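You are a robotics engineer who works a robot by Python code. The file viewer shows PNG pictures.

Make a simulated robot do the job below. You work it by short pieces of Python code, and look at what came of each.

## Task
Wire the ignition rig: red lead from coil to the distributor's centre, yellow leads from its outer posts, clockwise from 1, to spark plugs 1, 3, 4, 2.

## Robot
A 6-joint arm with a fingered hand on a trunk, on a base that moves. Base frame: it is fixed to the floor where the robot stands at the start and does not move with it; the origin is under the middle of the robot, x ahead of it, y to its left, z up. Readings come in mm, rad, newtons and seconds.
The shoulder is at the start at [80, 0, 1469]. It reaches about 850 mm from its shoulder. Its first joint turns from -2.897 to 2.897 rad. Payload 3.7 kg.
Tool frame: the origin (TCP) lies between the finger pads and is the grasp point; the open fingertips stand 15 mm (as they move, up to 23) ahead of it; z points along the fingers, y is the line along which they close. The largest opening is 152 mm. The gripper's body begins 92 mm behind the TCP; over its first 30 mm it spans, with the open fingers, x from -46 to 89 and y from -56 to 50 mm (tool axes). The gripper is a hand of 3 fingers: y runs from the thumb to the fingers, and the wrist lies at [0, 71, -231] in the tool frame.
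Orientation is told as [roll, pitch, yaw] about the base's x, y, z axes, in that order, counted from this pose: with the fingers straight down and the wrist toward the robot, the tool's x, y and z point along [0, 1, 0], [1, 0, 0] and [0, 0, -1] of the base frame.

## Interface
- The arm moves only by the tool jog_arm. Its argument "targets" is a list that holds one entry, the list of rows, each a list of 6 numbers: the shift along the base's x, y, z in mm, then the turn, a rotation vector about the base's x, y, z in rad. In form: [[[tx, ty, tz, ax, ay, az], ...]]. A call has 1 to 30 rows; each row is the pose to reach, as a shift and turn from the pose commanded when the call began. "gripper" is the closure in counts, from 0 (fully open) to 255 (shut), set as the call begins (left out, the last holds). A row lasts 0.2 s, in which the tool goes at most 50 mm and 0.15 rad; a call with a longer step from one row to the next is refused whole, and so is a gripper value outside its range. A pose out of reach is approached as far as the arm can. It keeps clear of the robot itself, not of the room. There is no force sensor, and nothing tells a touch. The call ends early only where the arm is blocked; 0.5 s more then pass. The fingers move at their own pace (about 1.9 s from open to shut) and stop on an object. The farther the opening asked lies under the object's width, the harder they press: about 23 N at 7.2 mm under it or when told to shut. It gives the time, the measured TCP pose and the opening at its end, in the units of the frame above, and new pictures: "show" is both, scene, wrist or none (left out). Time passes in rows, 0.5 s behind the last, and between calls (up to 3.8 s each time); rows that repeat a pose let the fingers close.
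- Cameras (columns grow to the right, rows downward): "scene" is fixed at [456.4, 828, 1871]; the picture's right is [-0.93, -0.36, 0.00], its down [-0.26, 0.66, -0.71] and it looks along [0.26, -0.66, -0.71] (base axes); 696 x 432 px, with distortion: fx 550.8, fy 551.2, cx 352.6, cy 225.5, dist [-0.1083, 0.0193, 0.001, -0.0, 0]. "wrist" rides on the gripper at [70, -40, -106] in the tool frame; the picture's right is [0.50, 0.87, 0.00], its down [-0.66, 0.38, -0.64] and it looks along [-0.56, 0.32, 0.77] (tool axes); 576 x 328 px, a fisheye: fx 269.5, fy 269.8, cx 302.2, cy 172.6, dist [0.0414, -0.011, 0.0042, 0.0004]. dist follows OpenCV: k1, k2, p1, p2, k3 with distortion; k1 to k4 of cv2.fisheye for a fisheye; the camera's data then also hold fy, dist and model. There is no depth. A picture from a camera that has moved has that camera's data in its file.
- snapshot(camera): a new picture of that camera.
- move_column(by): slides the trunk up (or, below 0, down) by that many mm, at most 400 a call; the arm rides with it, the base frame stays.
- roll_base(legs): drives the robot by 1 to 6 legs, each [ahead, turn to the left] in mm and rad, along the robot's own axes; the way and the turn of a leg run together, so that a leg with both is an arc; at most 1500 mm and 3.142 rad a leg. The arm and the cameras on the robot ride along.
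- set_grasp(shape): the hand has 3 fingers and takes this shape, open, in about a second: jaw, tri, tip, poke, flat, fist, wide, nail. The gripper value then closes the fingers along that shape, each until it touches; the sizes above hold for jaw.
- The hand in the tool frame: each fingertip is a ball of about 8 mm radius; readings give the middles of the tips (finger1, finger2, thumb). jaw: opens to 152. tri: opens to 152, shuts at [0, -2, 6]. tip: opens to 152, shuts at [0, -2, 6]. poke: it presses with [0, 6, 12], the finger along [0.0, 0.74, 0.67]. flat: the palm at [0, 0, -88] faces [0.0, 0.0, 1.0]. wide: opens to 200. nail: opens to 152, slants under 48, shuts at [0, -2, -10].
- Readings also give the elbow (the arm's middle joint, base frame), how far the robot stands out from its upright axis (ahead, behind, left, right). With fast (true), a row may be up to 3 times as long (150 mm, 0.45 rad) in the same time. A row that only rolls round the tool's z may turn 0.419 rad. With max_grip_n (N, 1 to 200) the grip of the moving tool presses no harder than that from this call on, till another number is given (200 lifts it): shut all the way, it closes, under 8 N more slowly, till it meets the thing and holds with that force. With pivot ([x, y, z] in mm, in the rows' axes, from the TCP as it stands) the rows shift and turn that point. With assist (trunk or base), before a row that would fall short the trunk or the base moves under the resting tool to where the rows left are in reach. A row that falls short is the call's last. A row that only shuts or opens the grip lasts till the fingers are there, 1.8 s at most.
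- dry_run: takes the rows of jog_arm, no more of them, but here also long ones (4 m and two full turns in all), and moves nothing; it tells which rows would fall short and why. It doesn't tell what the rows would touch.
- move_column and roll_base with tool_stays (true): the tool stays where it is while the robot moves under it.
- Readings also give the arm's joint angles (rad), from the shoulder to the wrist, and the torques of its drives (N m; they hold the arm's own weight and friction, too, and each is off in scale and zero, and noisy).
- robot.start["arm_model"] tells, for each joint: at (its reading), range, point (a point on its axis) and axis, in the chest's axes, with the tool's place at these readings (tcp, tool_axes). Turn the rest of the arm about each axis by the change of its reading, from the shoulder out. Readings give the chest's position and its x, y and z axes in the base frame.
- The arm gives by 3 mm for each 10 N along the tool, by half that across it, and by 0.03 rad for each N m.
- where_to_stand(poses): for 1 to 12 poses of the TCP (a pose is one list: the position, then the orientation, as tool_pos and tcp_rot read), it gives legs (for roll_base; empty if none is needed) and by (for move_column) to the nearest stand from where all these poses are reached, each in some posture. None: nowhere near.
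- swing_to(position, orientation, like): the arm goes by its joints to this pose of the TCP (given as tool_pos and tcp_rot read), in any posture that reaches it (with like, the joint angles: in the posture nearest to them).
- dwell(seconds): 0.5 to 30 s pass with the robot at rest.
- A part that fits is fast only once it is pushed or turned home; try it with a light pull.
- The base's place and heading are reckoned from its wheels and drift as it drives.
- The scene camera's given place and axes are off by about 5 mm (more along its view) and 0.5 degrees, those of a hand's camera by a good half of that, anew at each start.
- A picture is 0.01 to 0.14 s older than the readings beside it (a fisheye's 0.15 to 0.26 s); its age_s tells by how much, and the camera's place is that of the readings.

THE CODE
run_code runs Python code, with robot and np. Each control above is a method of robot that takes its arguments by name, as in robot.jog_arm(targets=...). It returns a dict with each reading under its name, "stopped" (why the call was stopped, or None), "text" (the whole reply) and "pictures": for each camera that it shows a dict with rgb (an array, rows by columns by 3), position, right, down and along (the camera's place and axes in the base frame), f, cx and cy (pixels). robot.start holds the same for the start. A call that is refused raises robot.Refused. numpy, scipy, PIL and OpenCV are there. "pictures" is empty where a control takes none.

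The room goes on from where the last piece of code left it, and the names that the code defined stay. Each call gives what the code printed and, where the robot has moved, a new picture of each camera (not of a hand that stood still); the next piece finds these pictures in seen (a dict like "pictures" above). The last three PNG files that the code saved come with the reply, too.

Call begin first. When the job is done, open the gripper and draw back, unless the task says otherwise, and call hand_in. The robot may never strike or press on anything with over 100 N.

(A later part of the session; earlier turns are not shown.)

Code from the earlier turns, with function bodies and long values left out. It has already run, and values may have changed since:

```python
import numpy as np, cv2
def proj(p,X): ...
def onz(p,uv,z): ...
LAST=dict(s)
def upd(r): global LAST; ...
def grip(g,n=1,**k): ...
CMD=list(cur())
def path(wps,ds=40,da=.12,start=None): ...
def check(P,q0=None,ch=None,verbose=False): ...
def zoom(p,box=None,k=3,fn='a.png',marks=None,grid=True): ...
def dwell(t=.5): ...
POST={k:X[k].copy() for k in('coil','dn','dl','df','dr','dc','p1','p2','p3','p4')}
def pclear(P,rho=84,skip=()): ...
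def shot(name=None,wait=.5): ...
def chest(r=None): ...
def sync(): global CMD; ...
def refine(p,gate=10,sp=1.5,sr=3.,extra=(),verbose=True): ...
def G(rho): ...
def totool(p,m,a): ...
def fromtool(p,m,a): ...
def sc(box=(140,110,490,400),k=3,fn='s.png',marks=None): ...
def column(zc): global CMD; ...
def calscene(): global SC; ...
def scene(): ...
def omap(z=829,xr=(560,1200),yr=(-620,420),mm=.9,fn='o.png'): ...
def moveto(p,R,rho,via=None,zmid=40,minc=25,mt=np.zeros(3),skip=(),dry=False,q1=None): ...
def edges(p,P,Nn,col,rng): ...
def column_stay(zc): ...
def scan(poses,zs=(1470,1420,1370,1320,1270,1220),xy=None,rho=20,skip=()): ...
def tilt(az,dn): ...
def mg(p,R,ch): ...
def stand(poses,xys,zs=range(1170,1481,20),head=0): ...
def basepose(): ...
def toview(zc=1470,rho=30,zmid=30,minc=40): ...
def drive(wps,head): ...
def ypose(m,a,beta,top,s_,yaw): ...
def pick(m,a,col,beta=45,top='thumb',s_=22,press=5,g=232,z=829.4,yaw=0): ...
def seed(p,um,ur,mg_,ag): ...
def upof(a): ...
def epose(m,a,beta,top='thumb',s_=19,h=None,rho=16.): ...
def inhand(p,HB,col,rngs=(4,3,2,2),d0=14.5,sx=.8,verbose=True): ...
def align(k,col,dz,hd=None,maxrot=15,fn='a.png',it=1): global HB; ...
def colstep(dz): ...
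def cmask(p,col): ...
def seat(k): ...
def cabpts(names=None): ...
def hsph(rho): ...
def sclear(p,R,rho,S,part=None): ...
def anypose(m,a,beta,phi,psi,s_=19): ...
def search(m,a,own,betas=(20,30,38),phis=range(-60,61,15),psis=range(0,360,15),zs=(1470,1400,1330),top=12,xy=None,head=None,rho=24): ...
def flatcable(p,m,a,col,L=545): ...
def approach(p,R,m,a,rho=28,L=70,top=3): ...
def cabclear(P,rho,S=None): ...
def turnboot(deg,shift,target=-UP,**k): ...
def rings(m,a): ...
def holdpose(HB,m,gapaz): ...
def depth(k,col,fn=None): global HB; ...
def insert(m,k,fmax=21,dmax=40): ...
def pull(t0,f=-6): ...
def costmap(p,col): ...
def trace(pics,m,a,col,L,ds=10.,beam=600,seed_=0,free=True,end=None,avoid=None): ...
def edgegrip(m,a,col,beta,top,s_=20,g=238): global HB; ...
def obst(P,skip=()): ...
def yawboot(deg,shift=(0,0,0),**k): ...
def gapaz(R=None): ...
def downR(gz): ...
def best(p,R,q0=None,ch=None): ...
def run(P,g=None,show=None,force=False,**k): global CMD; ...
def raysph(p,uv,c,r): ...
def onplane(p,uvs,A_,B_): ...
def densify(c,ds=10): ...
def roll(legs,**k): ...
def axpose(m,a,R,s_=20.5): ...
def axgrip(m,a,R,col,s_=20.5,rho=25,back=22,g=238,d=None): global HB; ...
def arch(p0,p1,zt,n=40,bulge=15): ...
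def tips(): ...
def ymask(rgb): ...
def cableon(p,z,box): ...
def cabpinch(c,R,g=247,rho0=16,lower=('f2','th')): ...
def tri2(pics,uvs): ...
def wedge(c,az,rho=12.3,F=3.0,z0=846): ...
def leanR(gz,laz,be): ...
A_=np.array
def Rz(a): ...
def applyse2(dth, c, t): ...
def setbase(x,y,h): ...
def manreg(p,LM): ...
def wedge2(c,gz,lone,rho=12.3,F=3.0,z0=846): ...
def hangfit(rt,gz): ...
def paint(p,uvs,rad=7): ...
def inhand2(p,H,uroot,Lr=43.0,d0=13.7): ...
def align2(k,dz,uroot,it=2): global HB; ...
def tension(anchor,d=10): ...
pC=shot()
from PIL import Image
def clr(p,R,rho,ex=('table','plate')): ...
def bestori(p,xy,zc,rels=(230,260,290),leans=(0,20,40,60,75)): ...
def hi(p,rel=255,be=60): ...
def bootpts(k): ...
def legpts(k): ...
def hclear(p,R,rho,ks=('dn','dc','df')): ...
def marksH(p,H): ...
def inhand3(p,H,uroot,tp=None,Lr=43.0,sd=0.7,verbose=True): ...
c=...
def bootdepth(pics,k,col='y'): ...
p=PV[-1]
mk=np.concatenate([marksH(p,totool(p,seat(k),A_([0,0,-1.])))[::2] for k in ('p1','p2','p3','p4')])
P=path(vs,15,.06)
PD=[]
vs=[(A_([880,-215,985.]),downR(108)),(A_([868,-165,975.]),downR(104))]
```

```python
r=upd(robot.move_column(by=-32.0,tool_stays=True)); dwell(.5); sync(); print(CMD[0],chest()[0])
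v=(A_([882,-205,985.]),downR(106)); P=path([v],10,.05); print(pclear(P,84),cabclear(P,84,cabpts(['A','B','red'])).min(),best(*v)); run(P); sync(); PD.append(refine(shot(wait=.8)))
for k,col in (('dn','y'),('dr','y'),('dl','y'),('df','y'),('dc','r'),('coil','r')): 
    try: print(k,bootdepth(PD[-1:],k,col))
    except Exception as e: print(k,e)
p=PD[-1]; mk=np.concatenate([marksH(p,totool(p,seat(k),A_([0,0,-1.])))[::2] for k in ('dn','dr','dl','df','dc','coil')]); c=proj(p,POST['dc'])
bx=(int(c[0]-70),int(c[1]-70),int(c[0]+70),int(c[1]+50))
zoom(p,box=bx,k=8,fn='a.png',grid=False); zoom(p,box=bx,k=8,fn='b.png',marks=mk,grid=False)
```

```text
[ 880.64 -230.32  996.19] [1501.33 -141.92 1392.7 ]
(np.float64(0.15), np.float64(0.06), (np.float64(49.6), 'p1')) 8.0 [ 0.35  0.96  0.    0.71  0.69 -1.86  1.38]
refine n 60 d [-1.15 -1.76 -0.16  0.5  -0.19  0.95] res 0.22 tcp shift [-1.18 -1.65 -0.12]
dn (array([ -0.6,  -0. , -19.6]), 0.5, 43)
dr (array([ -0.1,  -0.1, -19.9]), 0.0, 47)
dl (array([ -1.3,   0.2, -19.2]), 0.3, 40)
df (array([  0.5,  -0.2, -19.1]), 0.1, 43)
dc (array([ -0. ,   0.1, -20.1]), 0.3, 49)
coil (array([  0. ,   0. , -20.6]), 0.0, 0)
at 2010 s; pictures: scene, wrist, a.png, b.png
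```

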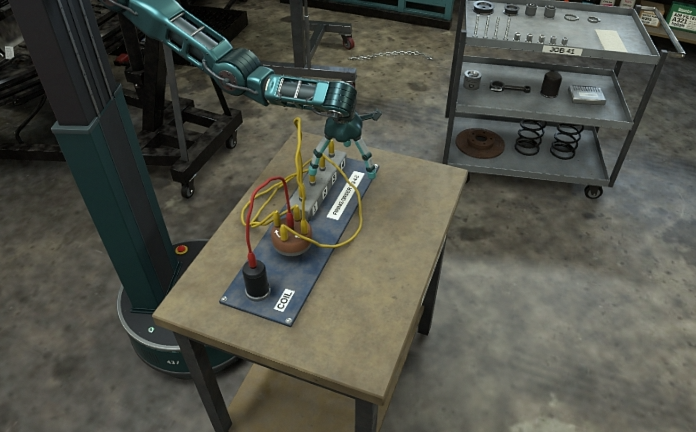

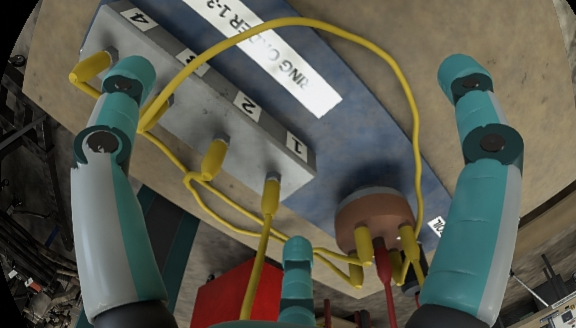

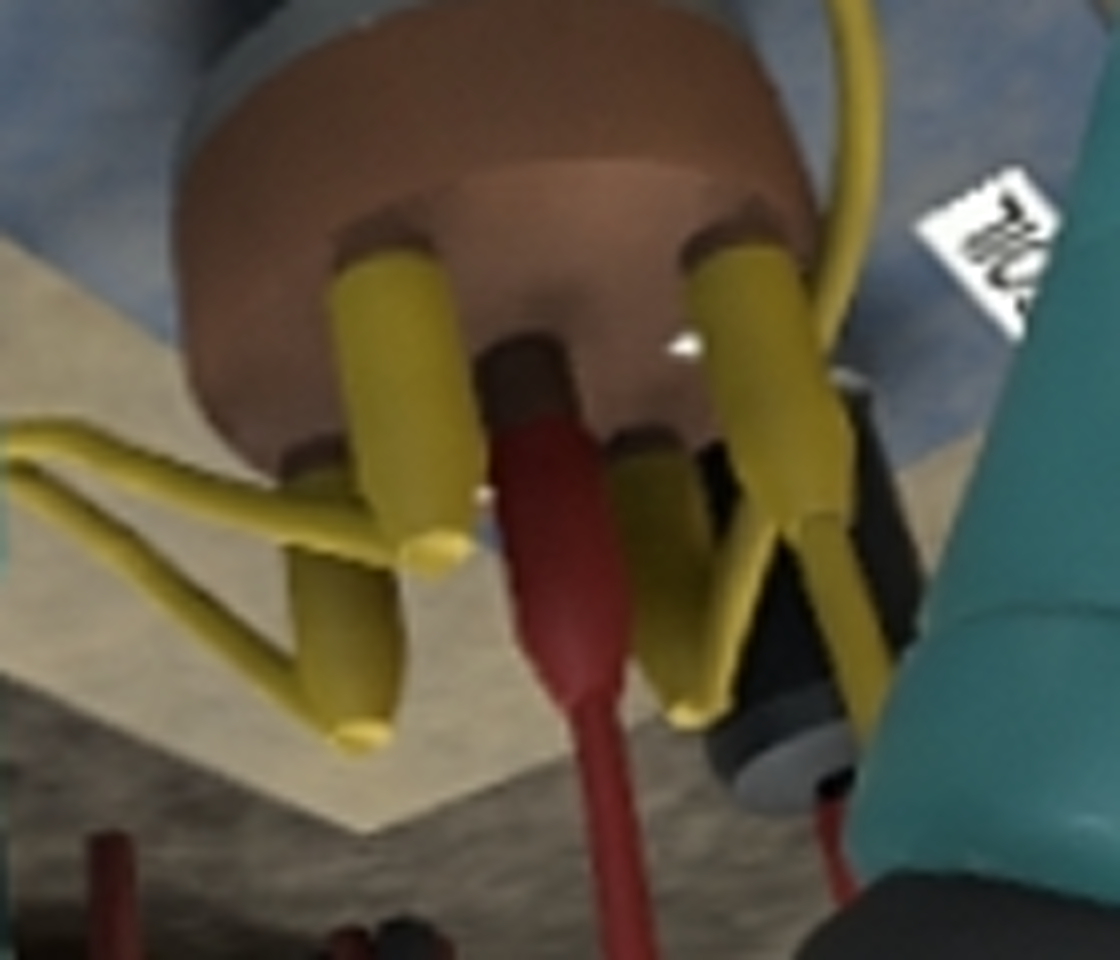

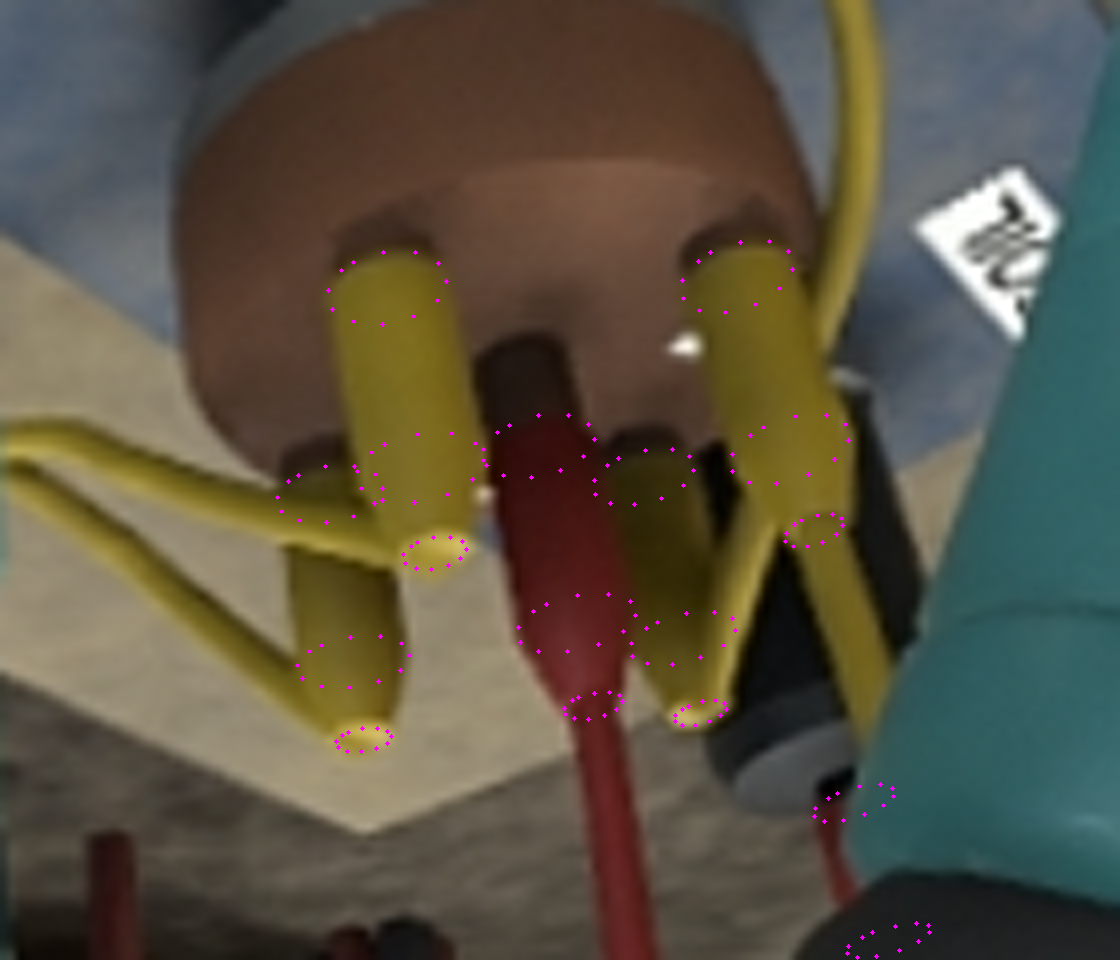

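```python
P=path([(A_([895,-270,1000.]),downR(80))],12,.06); print(pclear(P,84),cabclear(P,84,cabpts(['A','B','red'])).min()); run(P)
r=upd(robot.move_column(by=75.0,tool_stays=False)); sync(); print(CMD[0],chest()[0],LAST['joint angles'])
WP=[(A_([990,-320,1030.]),downR(65)),(A_([1100,-280,1010.]),downR(58)),(A_([1125,-60,990.]),downR(45)),(A_([1100,60,990.]),downR(45))]
P=path(WP,18,.06); print(check(P)[:2],pclear(P,84),cabclear(P,84,cabpts(['A','B','red'])))
```

```text
(np.float64(0.16), np.float64(0.08), (np.float64(49.0), 'p1')) 10.0
[ 893.27 -269.69 1074.92] [1500.81 -142.19 1463.4 ] [0.232, 0.773, 0.0, 1.168, 0.679, -1.707, 1.984]
(np.float64(0.12365628632698344), np.float64(0.09586968944901475)) (np.float64(0.12), np.float64(0.1), (np.float64(53.8), 'df')) [ 90.  99. 104. 109. 102.  97.  92.  84.  75.  69.  67.  70.  76.  85.  79.  76.  68.  54.  43.  35.  33.  36.  44.  56.  70.  72.  77.  80.  73.  64.  51.
  41.  34.  30.]
at 2014 s; pictures: scene, wrist
```

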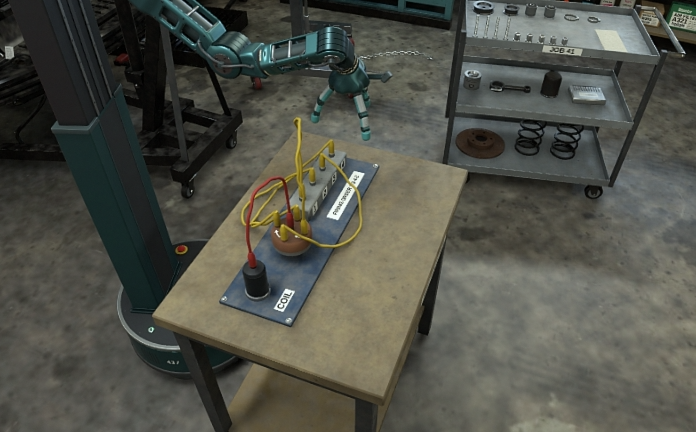

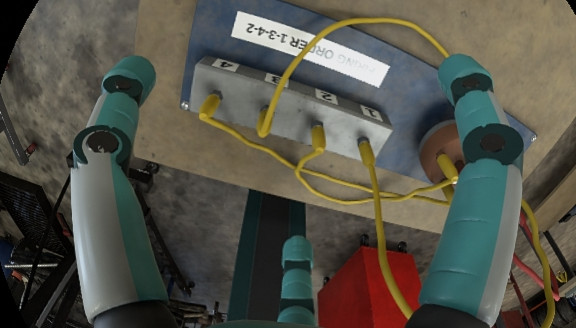

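```python
grip(G(20))
WP=[(A_([990,-320,1030.]),downR(65)),(A_([1110,-270,1005.]),downR(65)),(A_([1125,-110,995.]),downR(68)),(A_([1085,-10,995.]),downR(72))]
P=path(WP,18,.06); print(check(P)[:2],pclear(P,20),cabclear(P,20,cabpts(['A','B','red'])).min()); run(P); sync()
pC=refine(shot(wait=.8)); print('coil',bootdepth([pC],'coil','r'))
c=proj(pC,POST['coil']); bx=(int(c[0]-60),int(c[1]-55),int(c[0]+50),int(c[1]+45))
zoom(pC,box=bx,k=8,fn='a.png',marks=marksH(pC,totool(pC,seat('coil'),A_([0,0,-1.])))[::2],grid=False)
```

```text
(np.float64(-0.07721846352198902), np.float64(0.09664608675210573)) (np.float64(-0.08), np.float64(0.1), (np.float64(82.6), 'df')) 40.0
Traceback (most recent call last):
  File "code336", line 3, in <module>
    P=path(WP,18,.06); print(check(P)[:2],pclear(P,20),cabclear(P,20,cabpts(['A','B','red'])).min()); run(P); sync()
                                                                                                      ~~~^^^
  File "code105", line 7, in run
    if (mm<0.0 or jump>0.5) and not force: raise Exception(f'path bad margin {mm} jump {jump}')
                                           ^^^^^^^^^^^^^^^^^^^^^^^^^^^^^^^^^^^^^^^^^^^^^^^^^^^^
Exception: path bad margin -0.07721846352198902 jump 0.09664608675210573
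at 2017 s; pictures: scene, wrist
```

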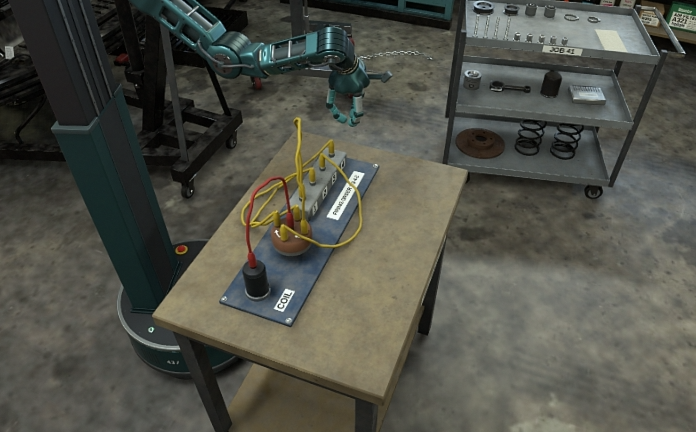

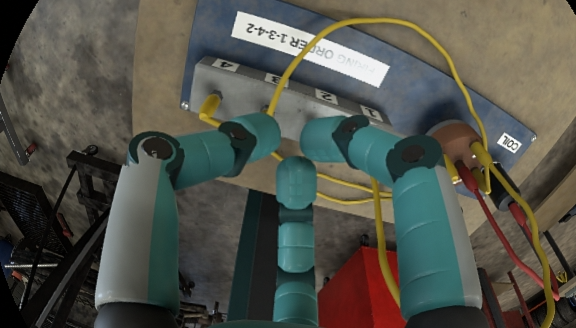

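```python
WP=[(A_([990,-320,1030.]),downR(65)),(A_([1100,-270,1000.]),leanR(62,15,10)),(A_([1105,-110,990.]),leanR(60,-5,12)),(A_([1075,-5,990.]),leanR(66,-20,10))]
P=path(WP,18,.06); ck=check(P)[:2]; cc=cabclear(P,20,cabpts(['A','B','red'])).min(); print(ck,pclear(P,20),cc)
if ck[0]>0.05 and cc>12:
    run(P); sync()
    pC=refine(shot(wait=.8)); print('coil',bootdepth([pC],'coil','r'))
    c=proj(pC,POST['coil']); bx=(int(c[0]-60),max(0,int(c[1]-55)),int(c[0]+50),int(c[1]+45))
    zoom(pC,box=bx,k=8,fn='a.png',marks=marksH(pC,totool(pC,seat('coil'),A_([0,0,-1.])))[::2],grid=False)
```

```text
(np.float64(0.09590714762060726), np.float64(0.09664608675210573)) (np.float64(0.1), np.float64(0.1), (np.float64(75.9), 'df')) 47.0
refine n 35 d [-0.07 -0.12 -0.37  0.43 -0.05 -0.98] res 0.17 tcp shift [-0.06 -0.13 -0.36]
coil (array([  0.1,  -0.1, -20. ]), 1.0, 29)
at 2025 s; pictures: scene, wrist, a.png
```

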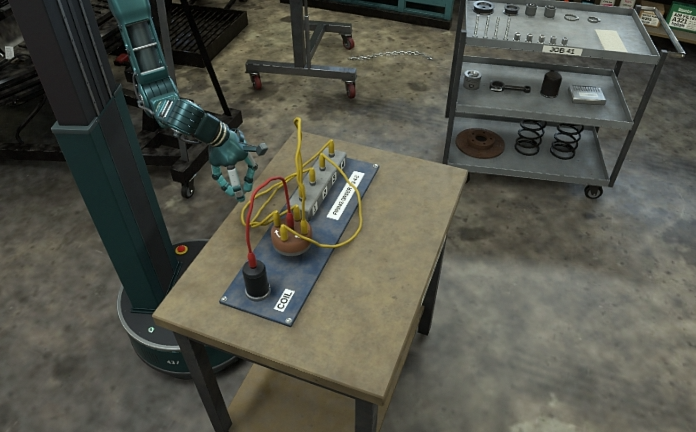

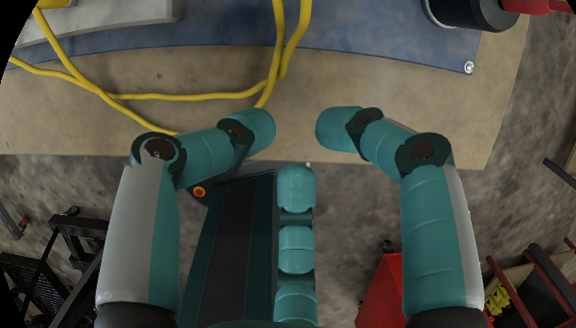

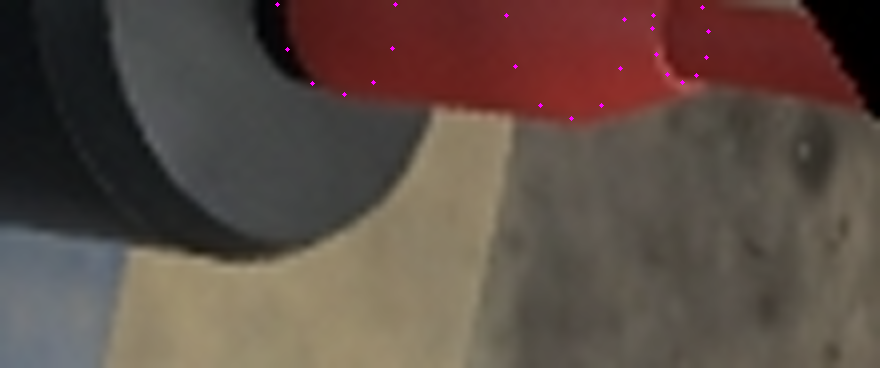

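```python
S=scene(); xb,yb,hb=basepose(); tgt=A_([xb-180*np.cos(hb),yb-180*np.sin(hb)])
for uv in ((188,196),(234,148),(95,168)): w=onz(S,uv,0); print(np.round(w),np.linalg.norm(w[:2]-tgt).round())
P=path([(A_([1110,0,1030.]),leanR(55,-20,25))],15,.06); print(check(P)[:2],pclear(P,20)); run(P)
roll([[-180,0]]); grip(0); dwell(3); print(CMD[0],LAST['finger_gap'])
sc((200,90,420,340),5)
```

```text
[1996. -806.   -0.] 786.0
[ 1979. -1245.     0.] 1196.0
[2618. -813.    0.] 1191.0
(np.float64(0.1148715468733732), np.float64(0.06657843211112491)) (np.float64(0.11), np.float64(0.07), (np.float64(84.3), 'df'))
base [1673.42  -87.54   -2.84]
[1280.96   51.32 1031.48] 151.3
at 2036 s; pictures: scene, wrist, s.png
```

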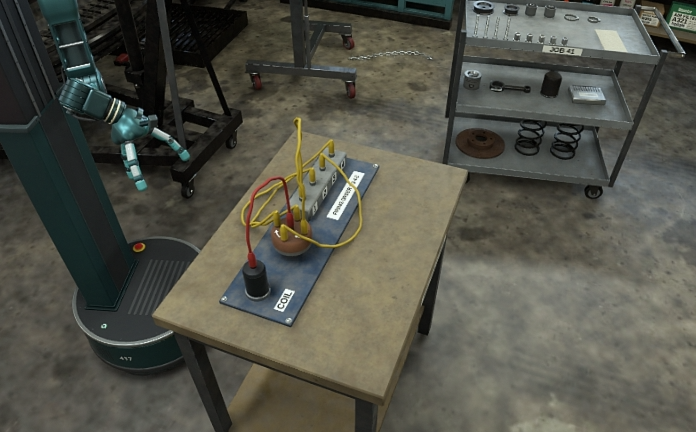

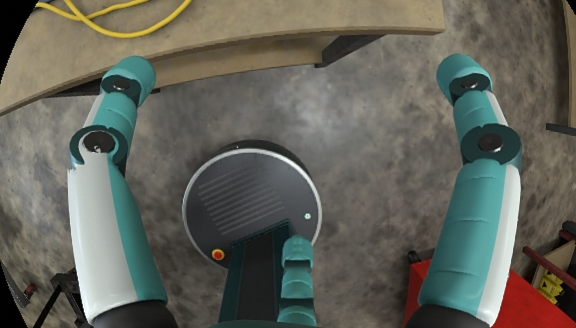

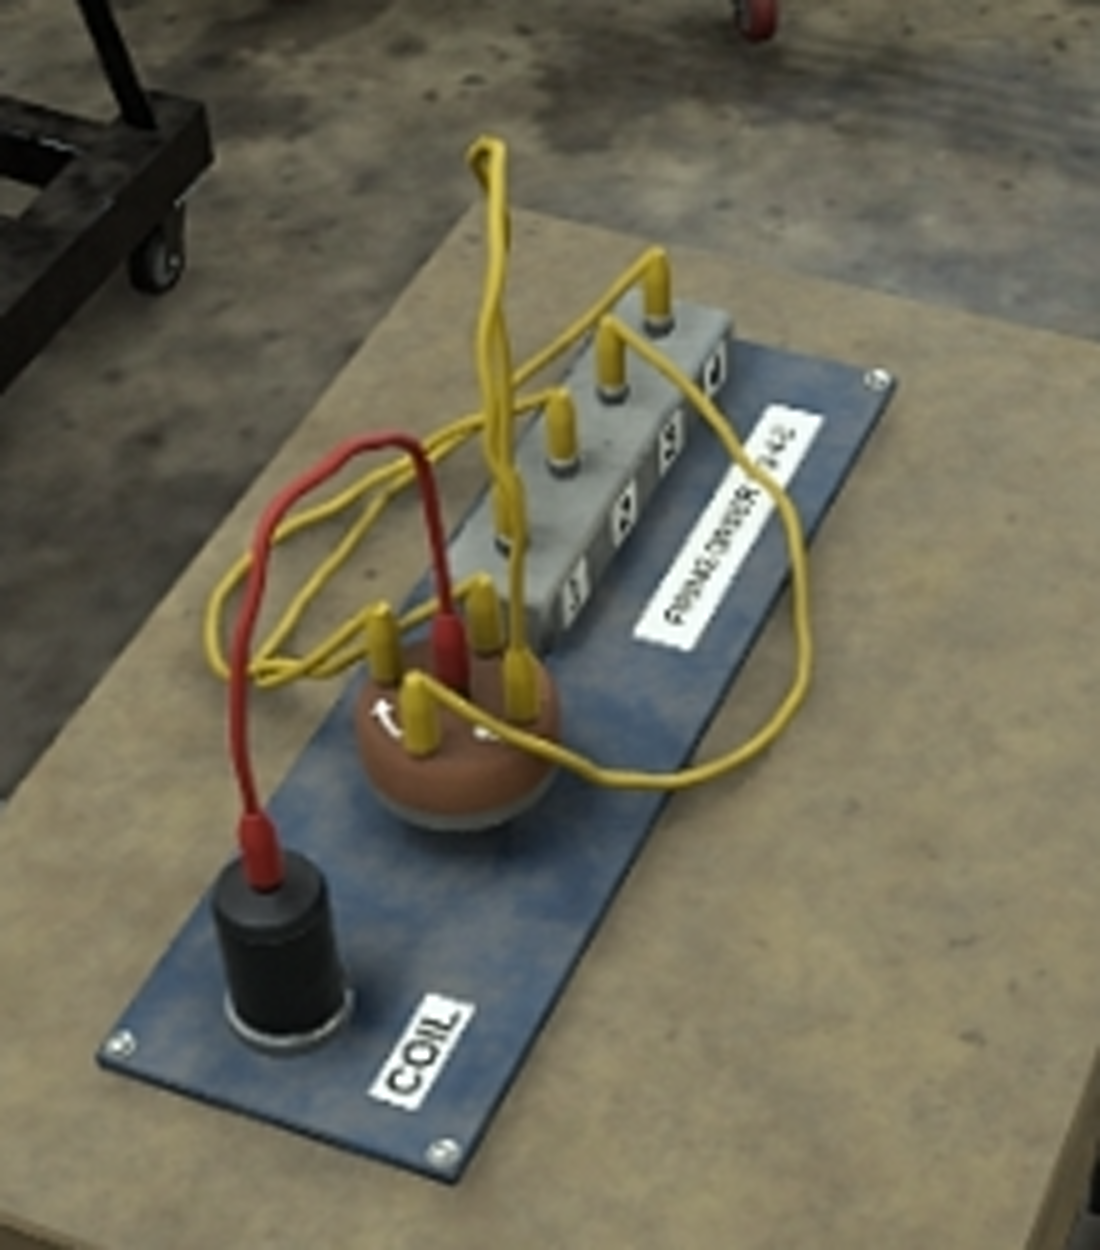

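```python
s0=robot.start['pictures']['scene']['rgb']; s1=robot.snapshot(camera='scene')['pictures']['scene']['rgb']
Image.fromarray(np.r_[s0,s1]).resize((1044,1296),Image.LANCZOS).save('cmp.png')
```

```text
at 2036 s; pictures: cmp.png
```

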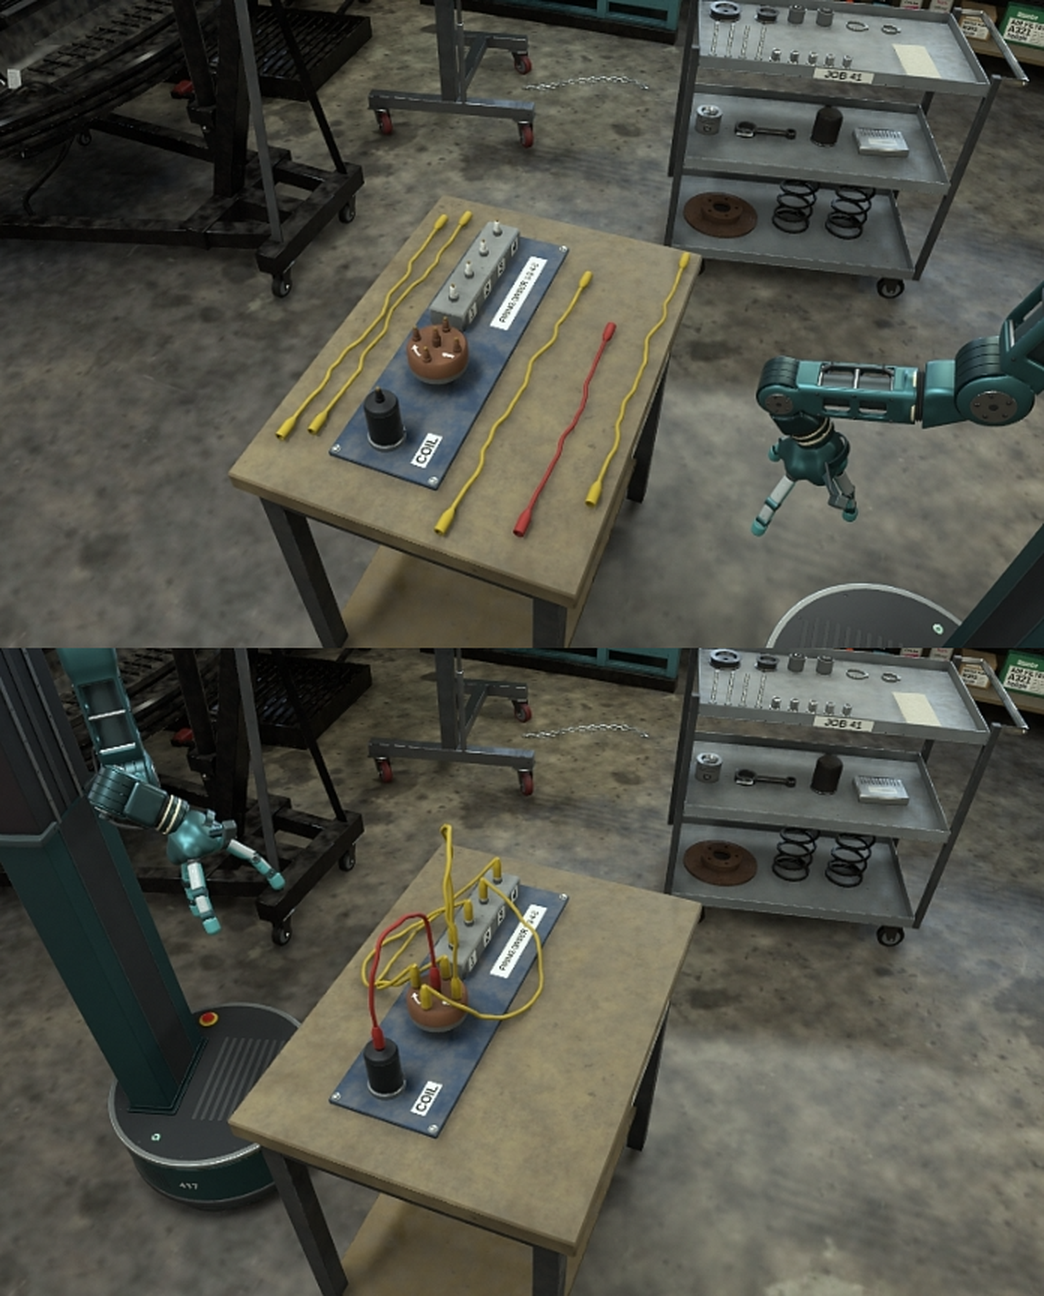

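Request:
hand_in()

```text
Handed in.
```

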